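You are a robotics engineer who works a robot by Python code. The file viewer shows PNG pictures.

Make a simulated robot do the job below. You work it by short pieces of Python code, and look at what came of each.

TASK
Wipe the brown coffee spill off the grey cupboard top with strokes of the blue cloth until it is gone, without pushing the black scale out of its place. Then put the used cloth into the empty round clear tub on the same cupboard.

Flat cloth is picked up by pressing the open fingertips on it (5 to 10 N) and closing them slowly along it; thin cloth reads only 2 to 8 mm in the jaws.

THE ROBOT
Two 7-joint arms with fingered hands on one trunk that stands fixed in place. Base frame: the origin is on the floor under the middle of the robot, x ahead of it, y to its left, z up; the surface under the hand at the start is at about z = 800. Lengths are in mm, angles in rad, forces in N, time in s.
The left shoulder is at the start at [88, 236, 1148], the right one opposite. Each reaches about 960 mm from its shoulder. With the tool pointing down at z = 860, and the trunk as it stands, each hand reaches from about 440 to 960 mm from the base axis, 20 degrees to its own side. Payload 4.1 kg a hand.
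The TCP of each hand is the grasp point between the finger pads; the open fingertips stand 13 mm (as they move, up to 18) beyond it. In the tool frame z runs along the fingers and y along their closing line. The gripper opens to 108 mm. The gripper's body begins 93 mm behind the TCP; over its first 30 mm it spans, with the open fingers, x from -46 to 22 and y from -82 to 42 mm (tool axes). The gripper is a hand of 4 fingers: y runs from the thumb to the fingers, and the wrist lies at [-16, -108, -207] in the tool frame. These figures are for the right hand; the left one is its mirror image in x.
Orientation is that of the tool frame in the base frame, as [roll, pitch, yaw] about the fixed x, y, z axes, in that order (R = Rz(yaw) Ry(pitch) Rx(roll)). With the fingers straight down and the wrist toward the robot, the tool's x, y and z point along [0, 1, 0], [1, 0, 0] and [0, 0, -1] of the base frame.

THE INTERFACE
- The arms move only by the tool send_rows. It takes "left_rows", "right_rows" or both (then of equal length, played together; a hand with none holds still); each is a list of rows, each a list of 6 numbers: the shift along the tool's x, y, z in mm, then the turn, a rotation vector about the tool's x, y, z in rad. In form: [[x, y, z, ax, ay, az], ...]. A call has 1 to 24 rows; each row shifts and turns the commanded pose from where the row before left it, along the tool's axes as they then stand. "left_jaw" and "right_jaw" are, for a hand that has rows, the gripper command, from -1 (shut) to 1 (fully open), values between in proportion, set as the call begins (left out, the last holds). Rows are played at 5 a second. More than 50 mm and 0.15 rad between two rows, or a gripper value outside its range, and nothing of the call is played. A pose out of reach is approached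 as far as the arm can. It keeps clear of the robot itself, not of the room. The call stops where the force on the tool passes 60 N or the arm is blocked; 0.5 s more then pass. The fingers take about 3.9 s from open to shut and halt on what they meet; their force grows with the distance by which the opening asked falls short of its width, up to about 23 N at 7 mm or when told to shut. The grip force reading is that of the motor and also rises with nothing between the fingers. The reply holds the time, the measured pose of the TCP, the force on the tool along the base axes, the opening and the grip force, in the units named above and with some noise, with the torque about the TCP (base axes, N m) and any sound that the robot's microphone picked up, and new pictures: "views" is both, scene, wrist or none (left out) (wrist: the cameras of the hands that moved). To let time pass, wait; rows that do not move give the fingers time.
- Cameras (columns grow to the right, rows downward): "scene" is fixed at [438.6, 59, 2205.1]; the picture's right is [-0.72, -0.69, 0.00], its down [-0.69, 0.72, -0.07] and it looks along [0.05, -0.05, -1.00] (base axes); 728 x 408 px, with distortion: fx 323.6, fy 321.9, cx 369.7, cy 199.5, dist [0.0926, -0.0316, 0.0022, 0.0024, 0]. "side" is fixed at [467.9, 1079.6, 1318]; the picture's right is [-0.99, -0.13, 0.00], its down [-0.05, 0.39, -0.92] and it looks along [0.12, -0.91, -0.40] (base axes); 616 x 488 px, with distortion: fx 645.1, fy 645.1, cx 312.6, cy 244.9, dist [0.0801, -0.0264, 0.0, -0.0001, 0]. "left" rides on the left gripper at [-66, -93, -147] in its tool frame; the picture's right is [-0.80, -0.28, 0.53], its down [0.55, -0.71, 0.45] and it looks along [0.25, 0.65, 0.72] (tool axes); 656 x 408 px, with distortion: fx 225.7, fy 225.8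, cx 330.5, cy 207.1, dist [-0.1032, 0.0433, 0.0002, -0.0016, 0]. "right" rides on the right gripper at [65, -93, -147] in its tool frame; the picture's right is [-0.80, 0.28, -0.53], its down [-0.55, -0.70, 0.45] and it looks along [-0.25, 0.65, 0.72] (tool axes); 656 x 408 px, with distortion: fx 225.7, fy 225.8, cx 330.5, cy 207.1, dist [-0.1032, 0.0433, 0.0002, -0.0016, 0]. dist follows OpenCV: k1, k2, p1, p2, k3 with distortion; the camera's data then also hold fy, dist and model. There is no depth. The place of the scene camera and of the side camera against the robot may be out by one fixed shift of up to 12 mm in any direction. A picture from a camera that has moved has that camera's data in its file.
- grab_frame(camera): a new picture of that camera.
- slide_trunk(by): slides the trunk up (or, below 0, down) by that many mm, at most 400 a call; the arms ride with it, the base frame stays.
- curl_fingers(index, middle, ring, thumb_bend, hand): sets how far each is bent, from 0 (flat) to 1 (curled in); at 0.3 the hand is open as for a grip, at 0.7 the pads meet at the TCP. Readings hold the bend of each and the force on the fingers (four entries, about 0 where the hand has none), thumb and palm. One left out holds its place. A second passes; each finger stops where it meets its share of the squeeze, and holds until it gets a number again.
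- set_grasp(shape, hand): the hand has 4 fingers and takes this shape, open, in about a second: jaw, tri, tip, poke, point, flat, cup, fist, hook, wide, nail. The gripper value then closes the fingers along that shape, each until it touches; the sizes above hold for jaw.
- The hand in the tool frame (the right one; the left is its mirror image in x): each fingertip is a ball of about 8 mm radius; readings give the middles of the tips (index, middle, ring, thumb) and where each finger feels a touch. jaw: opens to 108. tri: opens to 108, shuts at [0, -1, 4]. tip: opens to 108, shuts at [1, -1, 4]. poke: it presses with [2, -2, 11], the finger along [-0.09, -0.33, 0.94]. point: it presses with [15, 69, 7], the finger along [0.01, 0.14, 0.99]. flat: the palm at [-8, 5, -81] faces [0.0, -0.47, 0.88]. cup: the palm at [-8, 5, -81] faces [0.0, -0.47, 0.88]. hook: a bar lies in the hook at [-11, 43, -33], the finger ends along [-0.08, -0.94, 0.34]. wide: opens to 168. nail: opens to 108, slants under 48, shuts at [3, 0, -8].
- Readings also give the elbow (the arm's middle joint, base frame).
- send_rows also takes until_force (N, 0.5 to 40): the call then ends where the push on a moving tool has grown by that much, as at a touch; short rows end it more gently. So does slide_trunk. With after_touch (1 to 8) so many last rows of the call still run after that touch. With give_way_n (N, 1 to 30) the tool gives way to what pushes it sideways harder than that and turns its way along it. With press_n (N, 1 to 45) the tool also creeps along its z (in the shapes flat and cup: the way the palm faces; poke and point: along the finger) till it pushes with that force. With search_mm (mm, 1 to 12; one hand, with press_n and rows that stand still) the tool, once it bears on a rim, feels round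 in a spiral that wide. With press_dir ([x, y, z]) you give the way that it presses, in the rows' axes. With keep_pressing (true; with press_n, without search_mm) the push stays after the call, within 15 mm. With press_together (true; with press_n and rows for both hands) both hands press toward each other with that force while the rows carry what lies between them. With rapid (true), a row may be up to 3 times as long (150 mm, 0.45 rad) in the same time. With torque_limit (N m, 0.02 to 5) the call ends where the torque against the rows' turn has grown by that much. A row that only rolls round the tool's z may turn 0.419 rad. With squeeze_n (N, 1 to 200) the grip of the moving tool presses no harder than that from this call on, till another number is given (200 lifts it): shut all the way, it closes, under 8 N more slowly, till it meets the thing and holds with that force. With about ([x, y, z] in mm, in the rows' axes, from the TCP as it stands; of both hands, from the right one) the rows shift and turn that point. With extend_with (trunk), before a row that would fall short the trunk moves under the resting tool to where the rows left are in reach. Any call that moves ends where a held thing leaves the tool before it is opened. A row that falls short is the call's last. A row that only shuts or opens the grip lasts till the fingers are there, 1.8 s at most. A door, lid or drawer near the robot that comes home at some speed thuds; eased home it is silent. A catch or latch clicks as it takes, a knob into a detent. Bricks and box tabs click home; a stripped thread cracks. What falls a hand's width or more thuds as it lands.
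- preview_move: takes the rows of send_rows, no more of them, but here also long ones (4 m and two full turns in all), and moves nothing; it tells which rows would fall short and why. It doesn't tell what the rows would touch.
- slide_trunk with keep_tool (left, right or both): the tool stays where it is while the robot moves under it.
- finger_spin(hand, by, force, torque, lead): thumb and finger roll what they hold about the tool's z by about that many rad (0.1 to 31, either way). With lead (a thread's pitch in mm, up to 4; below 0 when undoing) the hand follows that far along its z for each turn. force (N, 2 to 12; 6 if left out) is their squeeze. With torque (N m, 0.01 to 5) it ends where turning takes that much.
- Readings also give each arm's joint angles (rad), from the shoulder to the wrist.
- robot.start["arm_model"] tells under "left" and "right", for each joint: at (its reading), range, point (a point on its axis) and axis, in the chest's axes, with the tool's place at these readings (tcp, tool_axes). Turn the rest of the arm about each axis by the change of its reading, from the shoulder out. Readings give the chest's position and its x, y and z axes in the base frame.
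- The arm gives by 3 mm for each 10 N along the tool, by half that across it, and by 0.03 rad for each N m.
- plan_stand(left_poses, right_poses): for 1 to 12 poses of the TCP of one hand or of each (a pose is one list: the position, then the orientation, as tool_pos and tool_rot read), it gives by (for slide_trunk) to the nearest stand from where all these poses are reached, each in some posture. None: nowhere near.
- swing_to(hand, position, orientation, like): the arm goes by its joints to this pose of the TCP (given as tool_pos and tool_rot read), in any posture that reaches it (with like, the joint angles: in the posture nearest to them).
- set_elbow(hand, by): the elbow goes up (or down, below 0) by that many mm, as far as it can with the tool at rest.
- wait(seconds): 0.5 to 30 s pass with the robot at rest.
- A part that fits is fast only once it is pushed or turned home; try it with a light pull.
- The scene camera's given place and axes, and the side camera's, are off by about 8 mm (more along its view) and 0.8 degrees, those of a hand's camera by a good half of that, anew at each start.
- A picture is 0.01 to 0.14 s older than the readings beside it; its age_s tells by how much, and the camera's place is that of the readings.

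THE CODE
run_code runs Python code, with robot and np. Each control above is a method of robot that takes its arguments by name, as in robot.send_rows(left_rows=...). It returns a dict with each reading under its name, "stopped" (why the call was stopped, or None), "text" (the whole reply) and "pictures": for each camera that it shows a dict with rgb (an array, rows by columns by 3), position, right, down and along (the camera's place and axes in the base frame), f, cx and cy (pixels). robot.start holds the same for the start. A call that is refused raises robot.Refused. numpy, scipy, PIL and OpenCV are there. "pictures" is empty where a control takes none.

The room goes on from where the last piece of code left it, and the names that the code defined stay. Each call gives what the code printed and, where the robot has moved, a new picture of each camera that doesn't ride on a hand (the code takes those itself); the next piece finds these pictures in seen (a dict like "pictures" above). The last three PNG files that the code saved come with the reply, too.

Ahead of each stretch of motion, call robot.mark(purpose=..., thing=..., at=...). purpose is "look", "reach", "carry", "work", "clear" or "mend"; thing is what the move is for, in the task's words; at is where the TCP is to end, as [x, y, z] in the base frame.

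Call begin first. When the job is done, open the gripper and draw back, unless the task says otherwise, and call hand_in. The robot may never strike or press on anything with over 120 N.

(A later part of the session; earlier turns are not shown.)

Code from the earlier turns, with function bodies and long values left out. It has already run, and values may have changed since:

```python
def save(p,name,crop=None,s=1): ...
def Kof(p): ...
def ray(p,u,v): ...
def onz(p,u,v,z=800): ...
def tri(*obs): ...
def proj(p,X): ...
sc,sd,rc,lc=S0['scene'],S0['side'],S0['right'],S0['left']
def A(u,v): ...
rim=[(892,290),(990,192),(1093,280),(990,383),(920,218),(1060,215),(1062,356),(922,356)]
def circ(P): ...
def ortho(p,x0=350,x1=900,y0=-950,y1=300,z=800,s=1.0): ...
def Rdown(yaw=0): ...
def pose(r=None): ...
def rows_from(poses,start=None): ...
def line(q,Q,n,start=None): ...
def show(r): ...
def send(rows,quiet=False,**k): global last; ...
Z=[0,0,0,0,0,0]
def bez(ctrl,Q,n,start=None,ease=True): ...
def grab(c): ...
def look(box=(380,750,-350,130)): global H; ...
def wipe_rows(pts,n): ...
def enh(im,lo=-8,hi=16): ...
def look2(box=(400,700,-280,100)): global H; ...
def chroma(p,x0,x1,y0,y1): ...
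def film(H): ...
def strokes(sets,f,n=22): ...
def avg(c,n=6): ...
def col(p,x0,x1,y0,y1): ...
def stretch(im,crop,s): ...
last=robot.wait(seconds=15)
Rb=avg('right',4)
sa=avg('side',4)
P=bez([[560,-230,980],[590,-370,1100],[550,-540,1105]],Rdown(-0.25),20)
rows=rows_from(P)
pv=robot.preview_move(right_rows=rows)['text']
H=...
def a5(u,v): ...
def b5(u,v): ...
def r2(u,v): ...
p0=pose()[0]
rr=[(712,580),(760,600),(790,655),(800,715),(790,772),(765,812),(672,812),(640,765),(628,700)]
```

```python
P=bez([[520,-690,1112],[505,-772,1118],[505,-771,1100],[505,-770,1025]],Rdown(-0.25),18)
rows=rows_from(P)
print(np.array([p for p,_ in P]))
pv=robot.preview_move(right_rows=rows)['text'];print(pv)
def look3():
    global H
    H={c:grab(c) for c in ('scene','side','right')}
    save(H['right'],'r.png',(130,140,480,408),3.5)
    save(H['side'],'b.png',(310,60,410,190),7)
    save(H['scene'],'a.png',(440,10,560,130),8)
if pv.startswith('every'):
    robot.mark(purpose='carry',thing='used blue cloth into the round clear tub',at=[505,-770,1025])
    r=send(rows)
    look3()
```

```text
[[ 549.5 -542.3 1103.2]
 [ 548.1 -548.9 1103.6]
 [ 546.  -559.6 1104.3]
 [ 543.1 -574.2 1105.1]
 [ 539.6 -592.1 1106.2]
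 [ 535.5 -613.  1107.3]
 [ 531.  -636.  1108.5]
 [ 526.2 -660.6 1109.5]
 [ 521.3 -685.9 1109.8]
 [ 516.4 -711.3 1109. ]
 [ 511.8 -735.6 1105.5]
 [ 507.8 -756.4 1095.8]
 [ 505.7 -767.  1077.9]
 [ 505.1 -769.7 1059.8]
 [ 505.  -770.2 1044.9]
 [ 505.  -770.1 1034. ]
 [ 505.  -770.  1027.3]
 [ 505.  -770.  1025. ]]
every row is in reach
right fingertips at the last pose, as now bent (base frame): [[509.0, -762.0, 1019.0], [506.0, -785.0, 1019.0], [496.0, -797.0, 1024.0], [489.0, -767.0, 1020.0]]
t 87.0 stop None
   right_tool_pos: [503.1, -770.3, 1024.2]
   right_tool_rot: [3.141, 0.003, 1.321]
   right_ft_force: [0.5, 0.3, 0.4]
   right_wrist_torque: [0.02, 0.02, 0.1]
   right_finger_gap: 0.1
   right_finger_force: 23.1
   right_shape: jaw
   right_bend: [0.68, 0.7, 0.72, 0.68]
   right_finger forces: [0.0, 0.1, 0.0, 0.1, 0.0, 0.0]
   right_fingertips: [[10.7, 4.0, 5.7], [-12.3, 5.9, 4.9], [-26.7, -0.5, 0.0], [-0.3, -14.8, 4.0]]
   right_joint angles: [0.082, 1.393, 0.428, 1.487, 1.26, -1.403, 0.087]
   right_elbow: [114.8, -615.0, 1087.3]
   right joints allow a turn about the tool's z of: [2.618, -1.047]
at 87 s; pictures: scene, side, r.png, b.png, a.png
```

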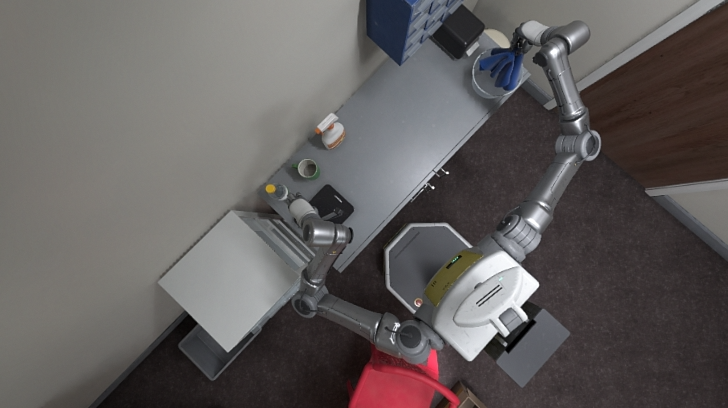

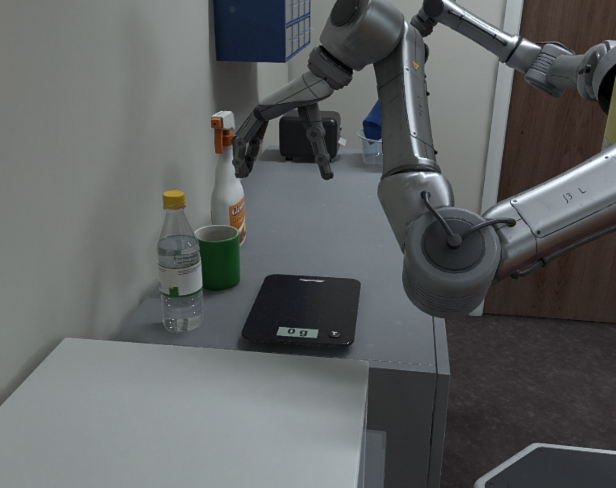

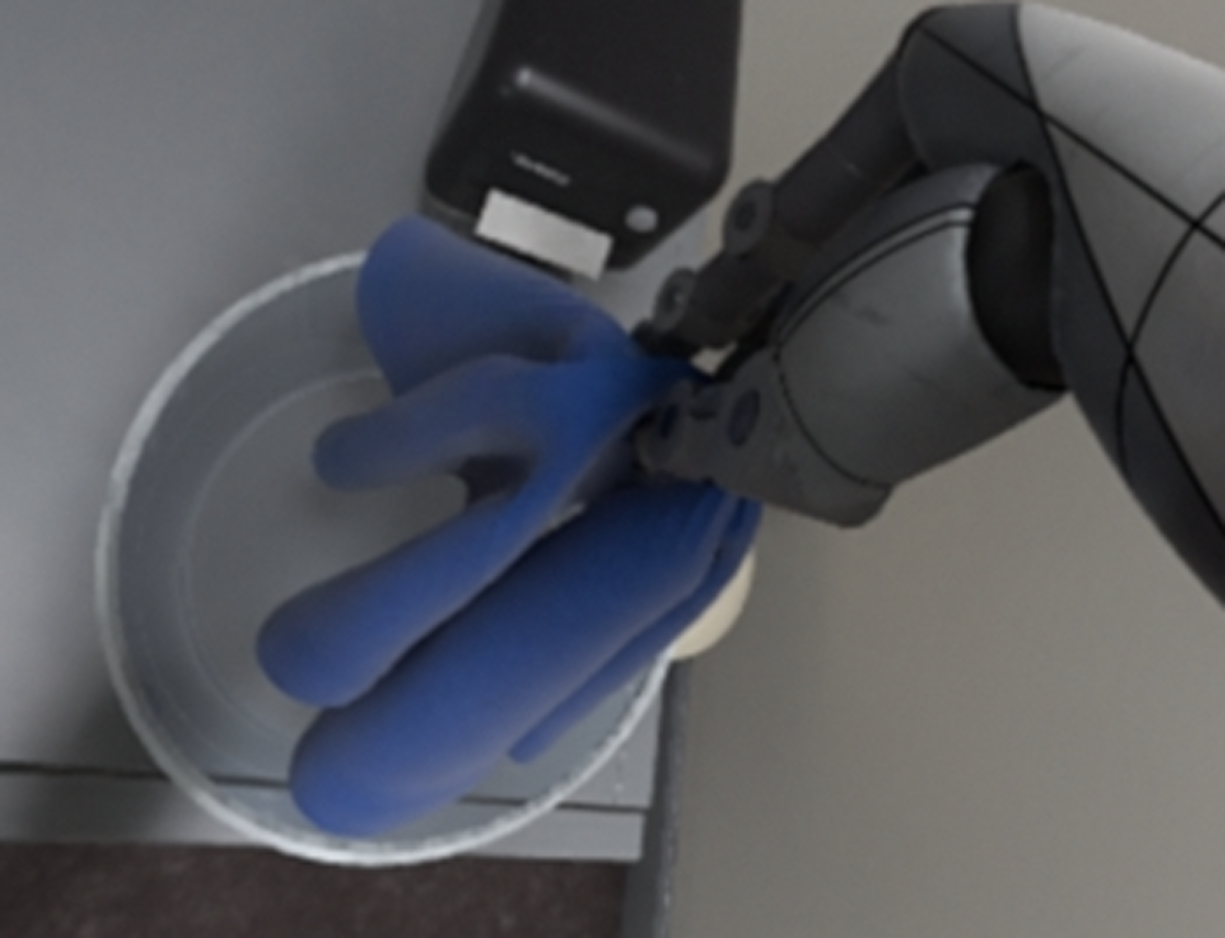

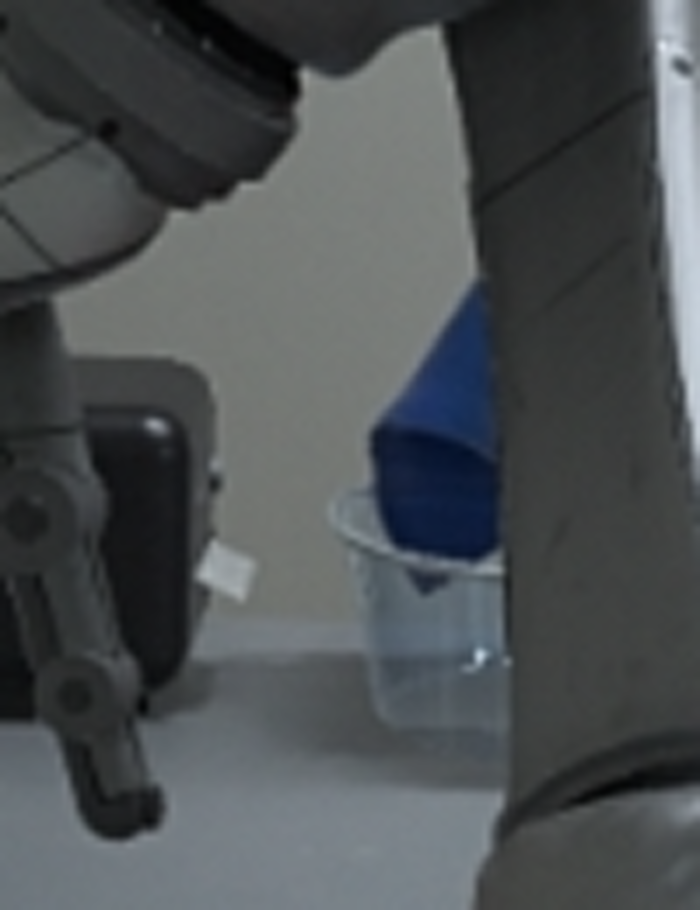

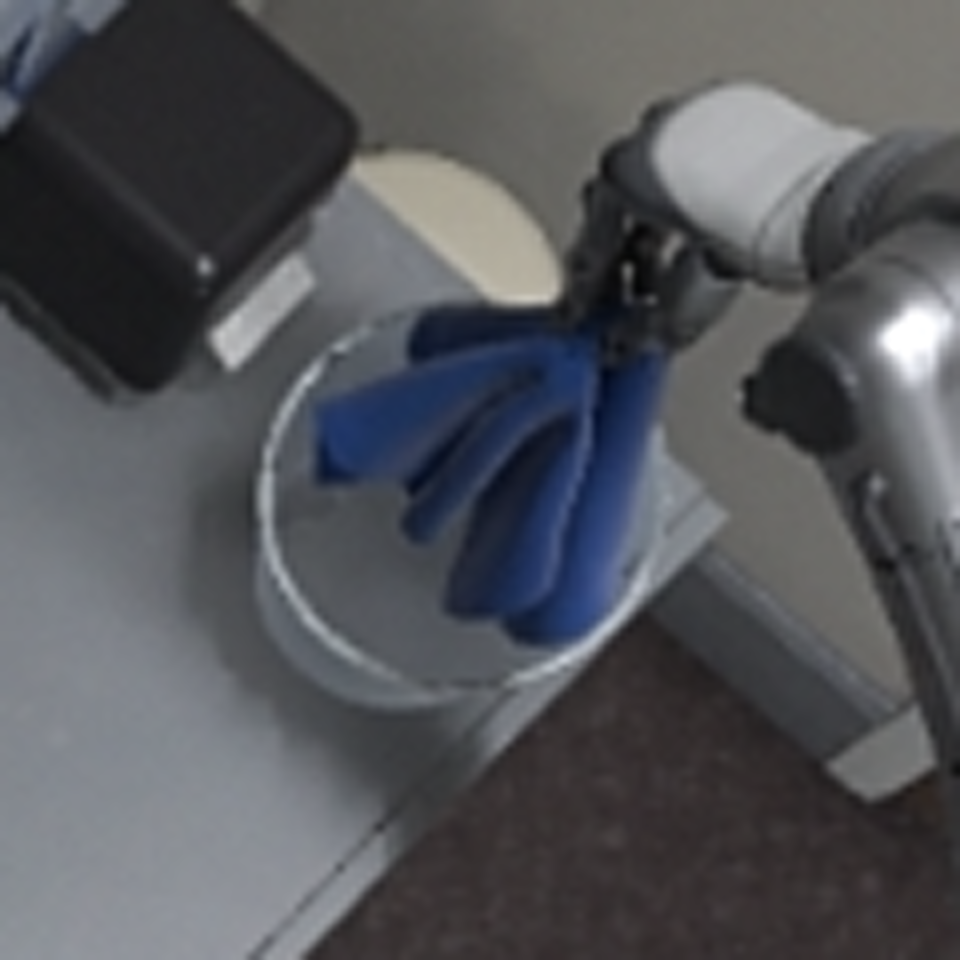

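```python
robot.mark(purpose='carry',thing='used blue cloth into the round clear tub',at=[500,-756,880])
r=send(rows_from(bez([[503,-762,980],[500,-756,880]],Rdown(-0.25),13)))
look3()
```

```text
t 90.5 stop None
   right_tool_pos: [497.4, -756.9, 880.1]
   right_tool_rot: [3.141, 0.003, 1.321]
   right_ft_force: [0.7, -0.1, -0.6]
   right_wrist_torque: [0.03, -0.01, 0.07]
   right_finger_gap: 0.1
   right_finger_force: 23.3
   right_shape: jaw
   right_bend: [0.69, 0.7, 0.72, 0.68]
   right_finger forces: [0.0, 0.1, 0.0, 0.0, 0.0, 0.0]
   right_fingertips: [[10.7, 4.0, 5.7], [-12.3, 5.9, 4.9], [-26.7, -0.5, 0.0], [-0.3, -14.8, 4.0]]
   right_joint angles: [-0.045, 1.18, 0.37, 1.567, 1.1, -1.222, 0.091]
   right_elbow: [87.7, -596.7, 1001.4]
   right joints allow a turn about the tool's z of: [1.745, -1.222]
at 91 s; pictures: scene, side, r.png, b.png, a.png
```

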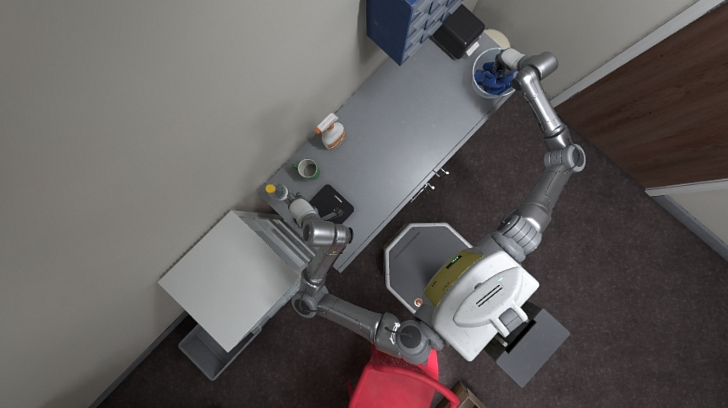

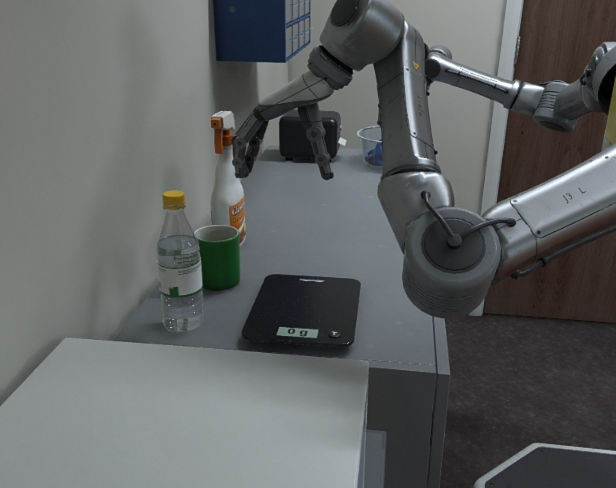

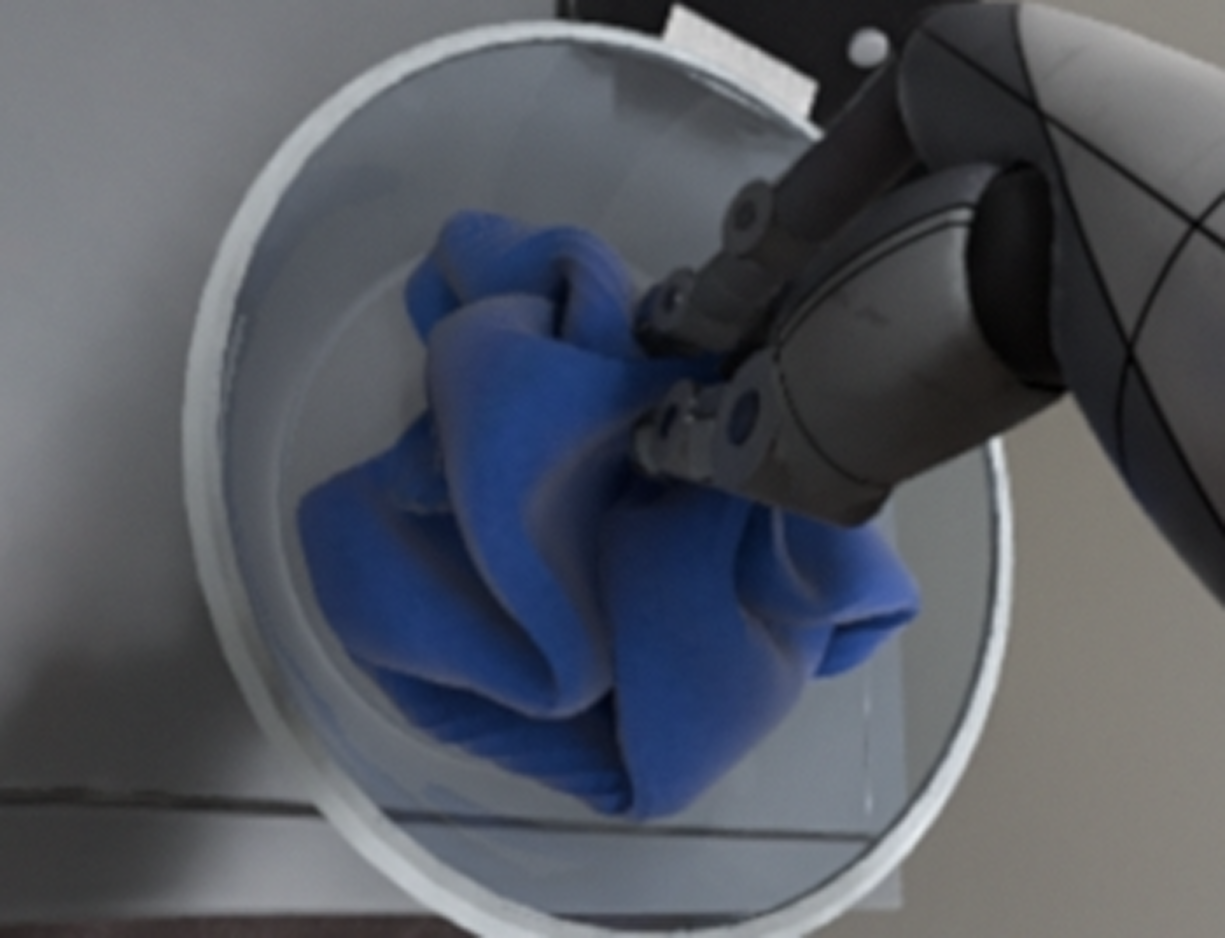

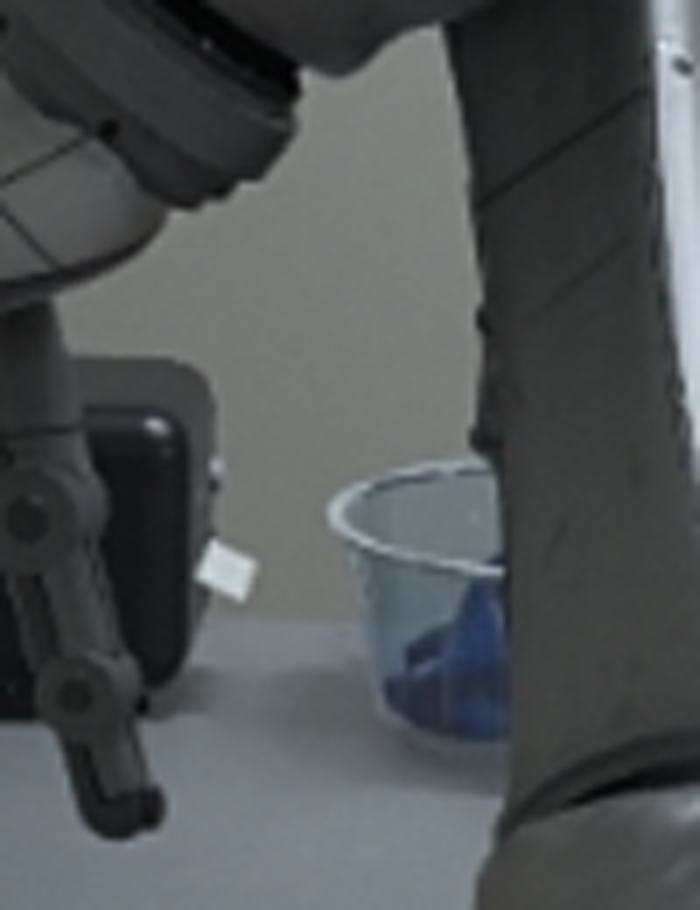

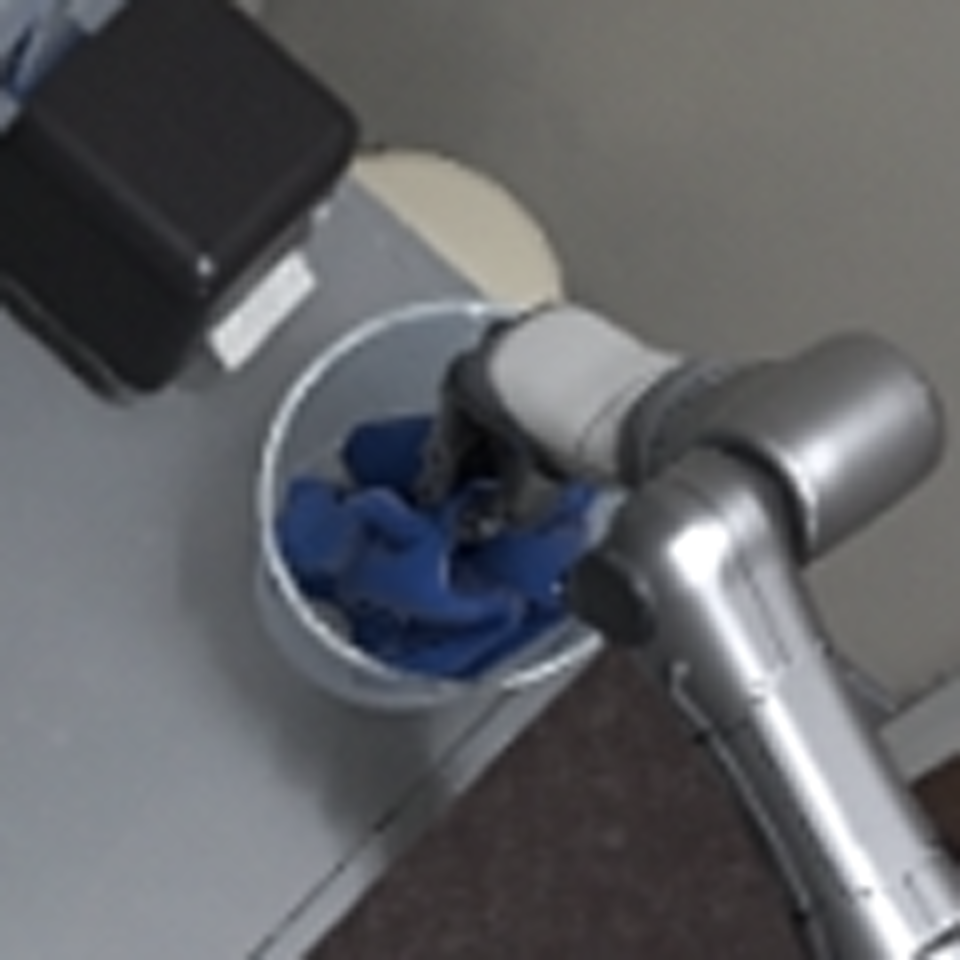

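```python
robot.mark(purpose='clear',thing='used blue cloth',at=[510,-620,1050])
r=send([Z],right_jaw=0.0,quiet=True)
print(r['right_fingertips'])
rows=rows_from(bez([[498,-757,980],[498,-750,1040],[510,-620,1050]],Rdown(-0.25),14))
pv=robot.preview_move(right_rows=rows)['text'];print(pv)
if pv.startswith('every') and r['right_finger_gap']>25:
    r=send(rows,right_jaw=1.0)
look3()
save(H['right'],'r.png',s=2)
```

```text
91.7 None [497.4, -756.9, 880.1] [-0.3, 0.6, 0.1] 54.1 0.0 [0.0, 0.0, 0.1, 0.1, 0.0, 0.0]
[[9.0, 35.6, 3.8], [-9.9, 34.4, 4.1], [-26.9, 35.0, 0.3], [-3.2, -35.2, 3.1]]
every row is in reach
right fingertips at the last pose, as now bent (base frame): [[548.0, -620.0, 1046.0], [544.0, -638.0, 1046.0], [540.0, -655.0, 1050.0], [478.0, -614.0, 1048.0]]
t 95.0 stop None
   right_tool_pos: [512.9, -620.0, 1049.4]
   right_tool_rot: [-3.141, -0.005, 1.326]
   right_ft_force: [0.2, 0.0, -0.7]
   right_wrist_torque: [-0.03, -0.02, 0.02]
   right_finger_gap: 105.8
   right_finger_force: 0.1
   right_shape: jaw
   right_bend: [0.3, 0.3, 0.3, 0.31]
   right_finger forces: [0.0, 0.0, 0.0, 0.0, 0.1, 0.0]
   right_fingertips: [[8.5, 59.9, 3.8], [-10.3, 61.3, 5.1], [-27.3, 62.5, 0.6], [-6.7, -60.3, 1.8]]
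   right_joint angles: [0.04, 1.386, 0.435, 1.95, 1.222, -1.518, 0.518]
   right_elbow: [104.9, -617.6, 1081.1]
   right joints allow a turn about the tool's z of: [2.618, -1.92]
at 95 s; pictures: scene, side, b.png, a.png, r.png
```

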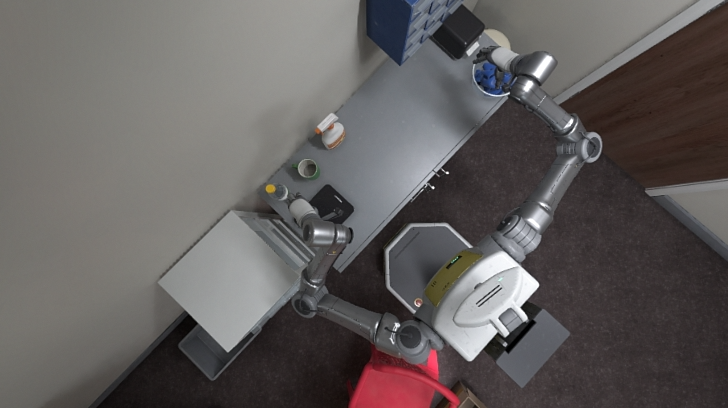

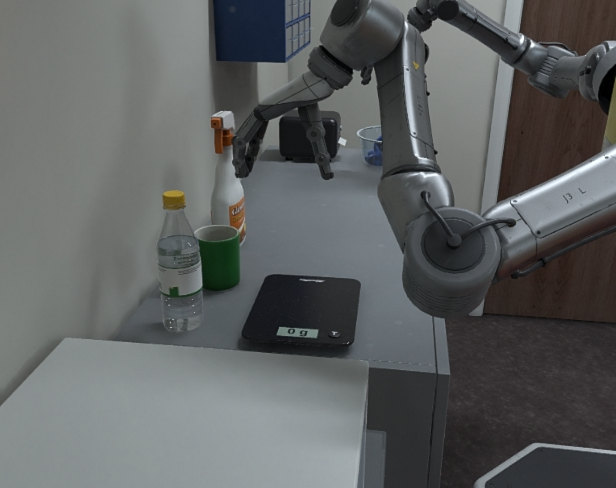

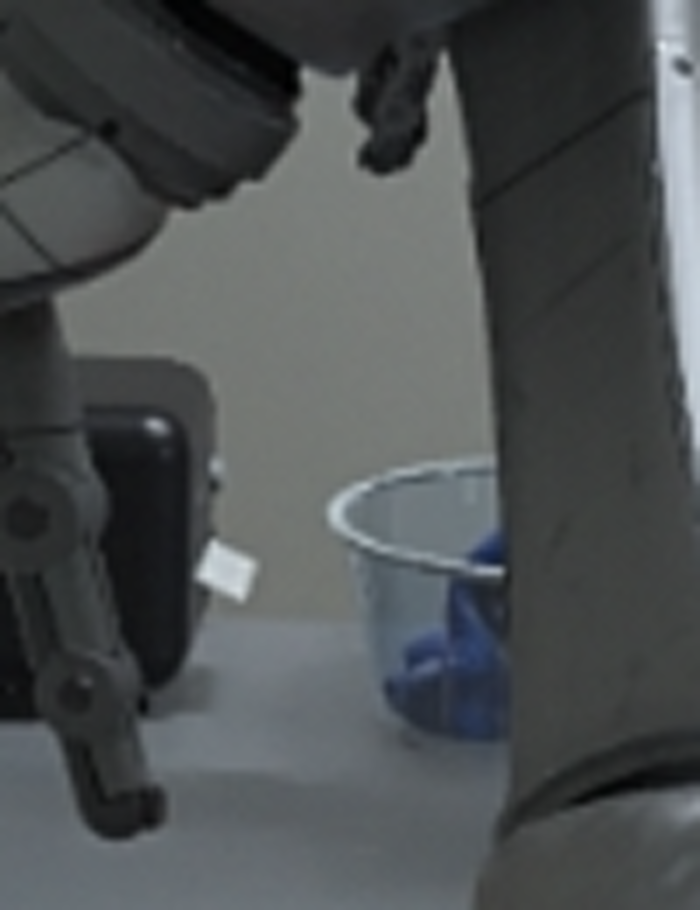

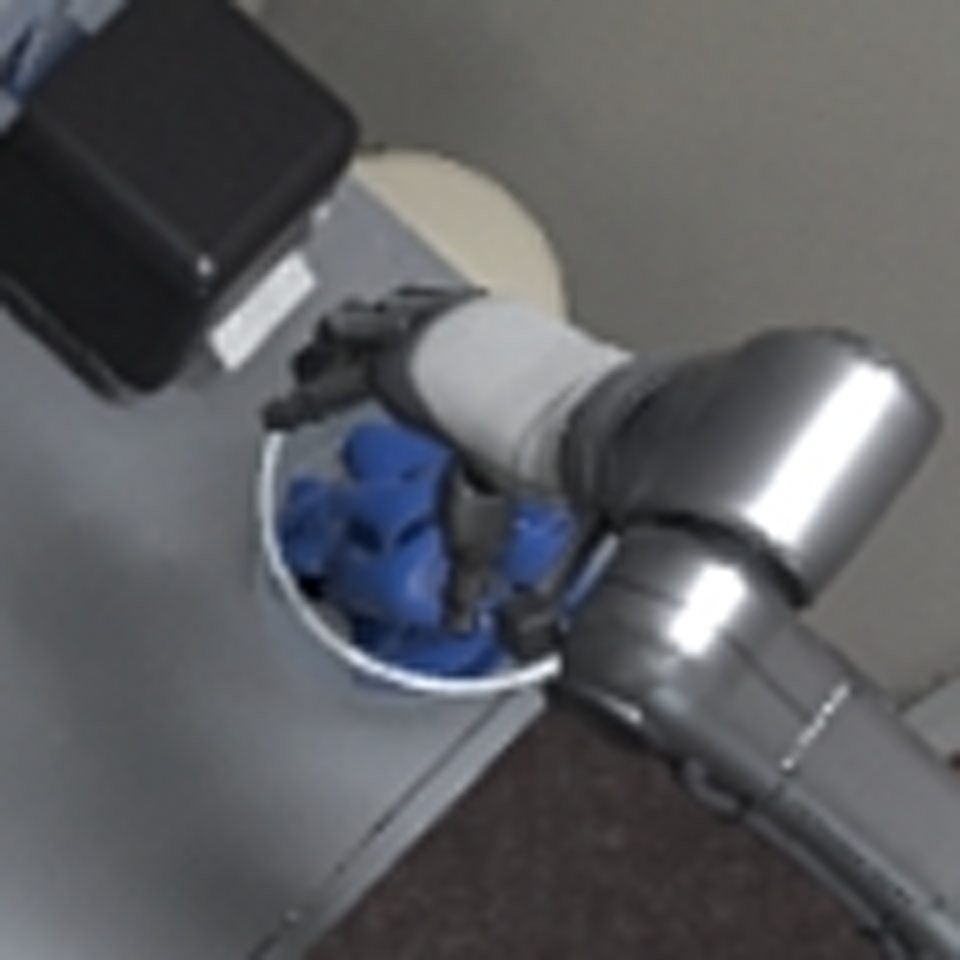

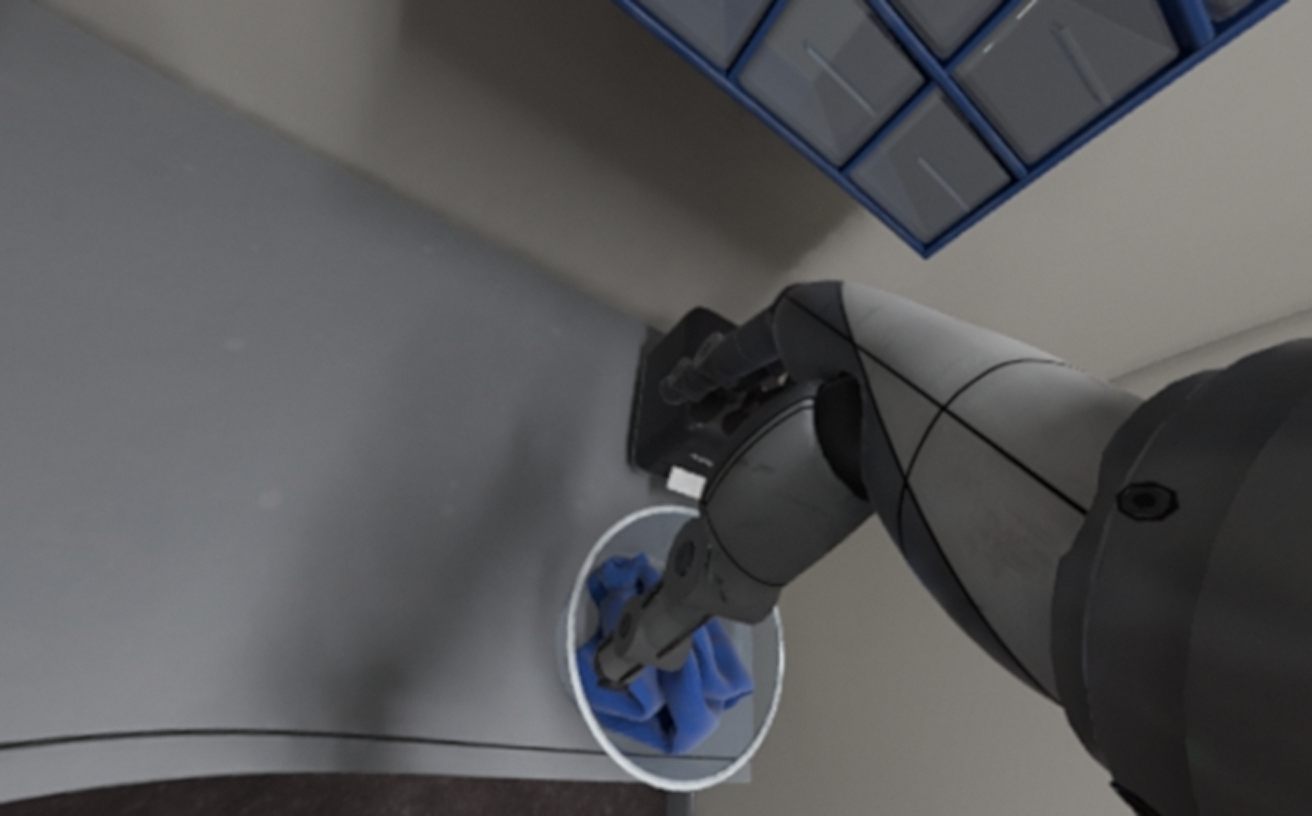

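```python
Sa=avg('scene',5);La=avg('left',3)
o=ortho(Sa)
save(np.vstack([o,enh(o,-12,4)]),'o.png')
save(np.hstack([La['rgb'],np.clip(np.abs(La['rgb']-lc['rgb'].astype('f4'))*3,0,255)]),'l.png')
print(chroma(Sa,515,555,-85,-50),chroma(Sa,590,620,-85,-50))
```

```text
-7.31 -7.51
at 95 s; pictures: o.png, l.png
```

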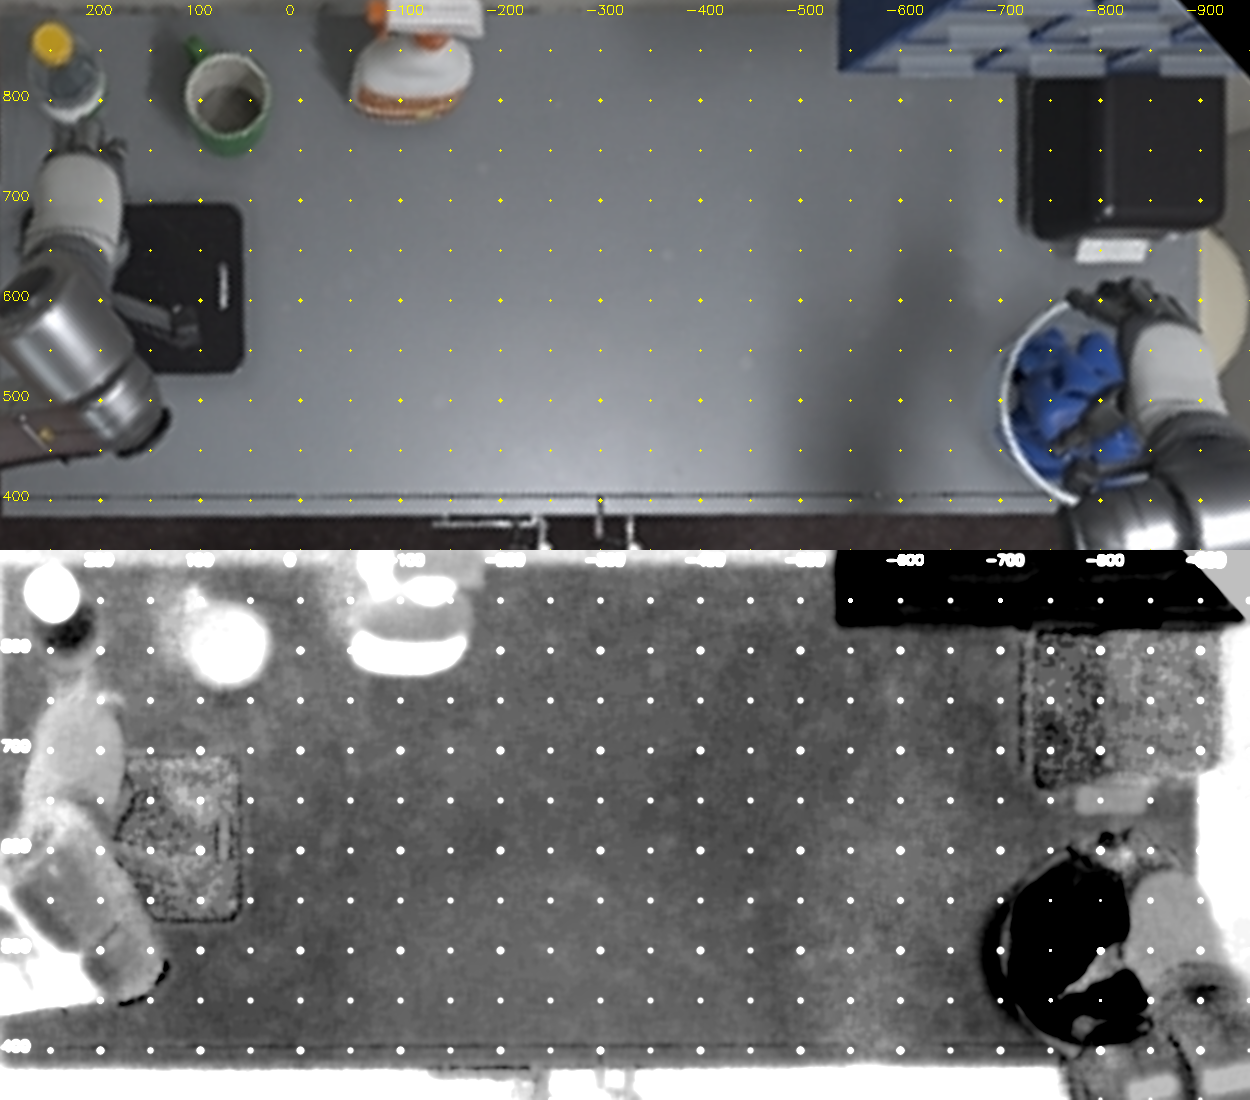

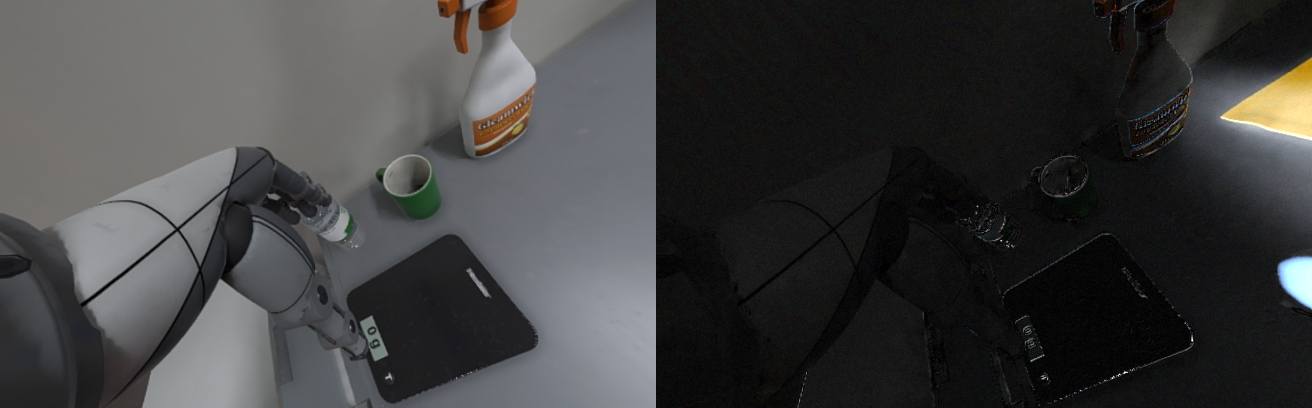

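Request:
hand_in()

```text
Handed in.
```

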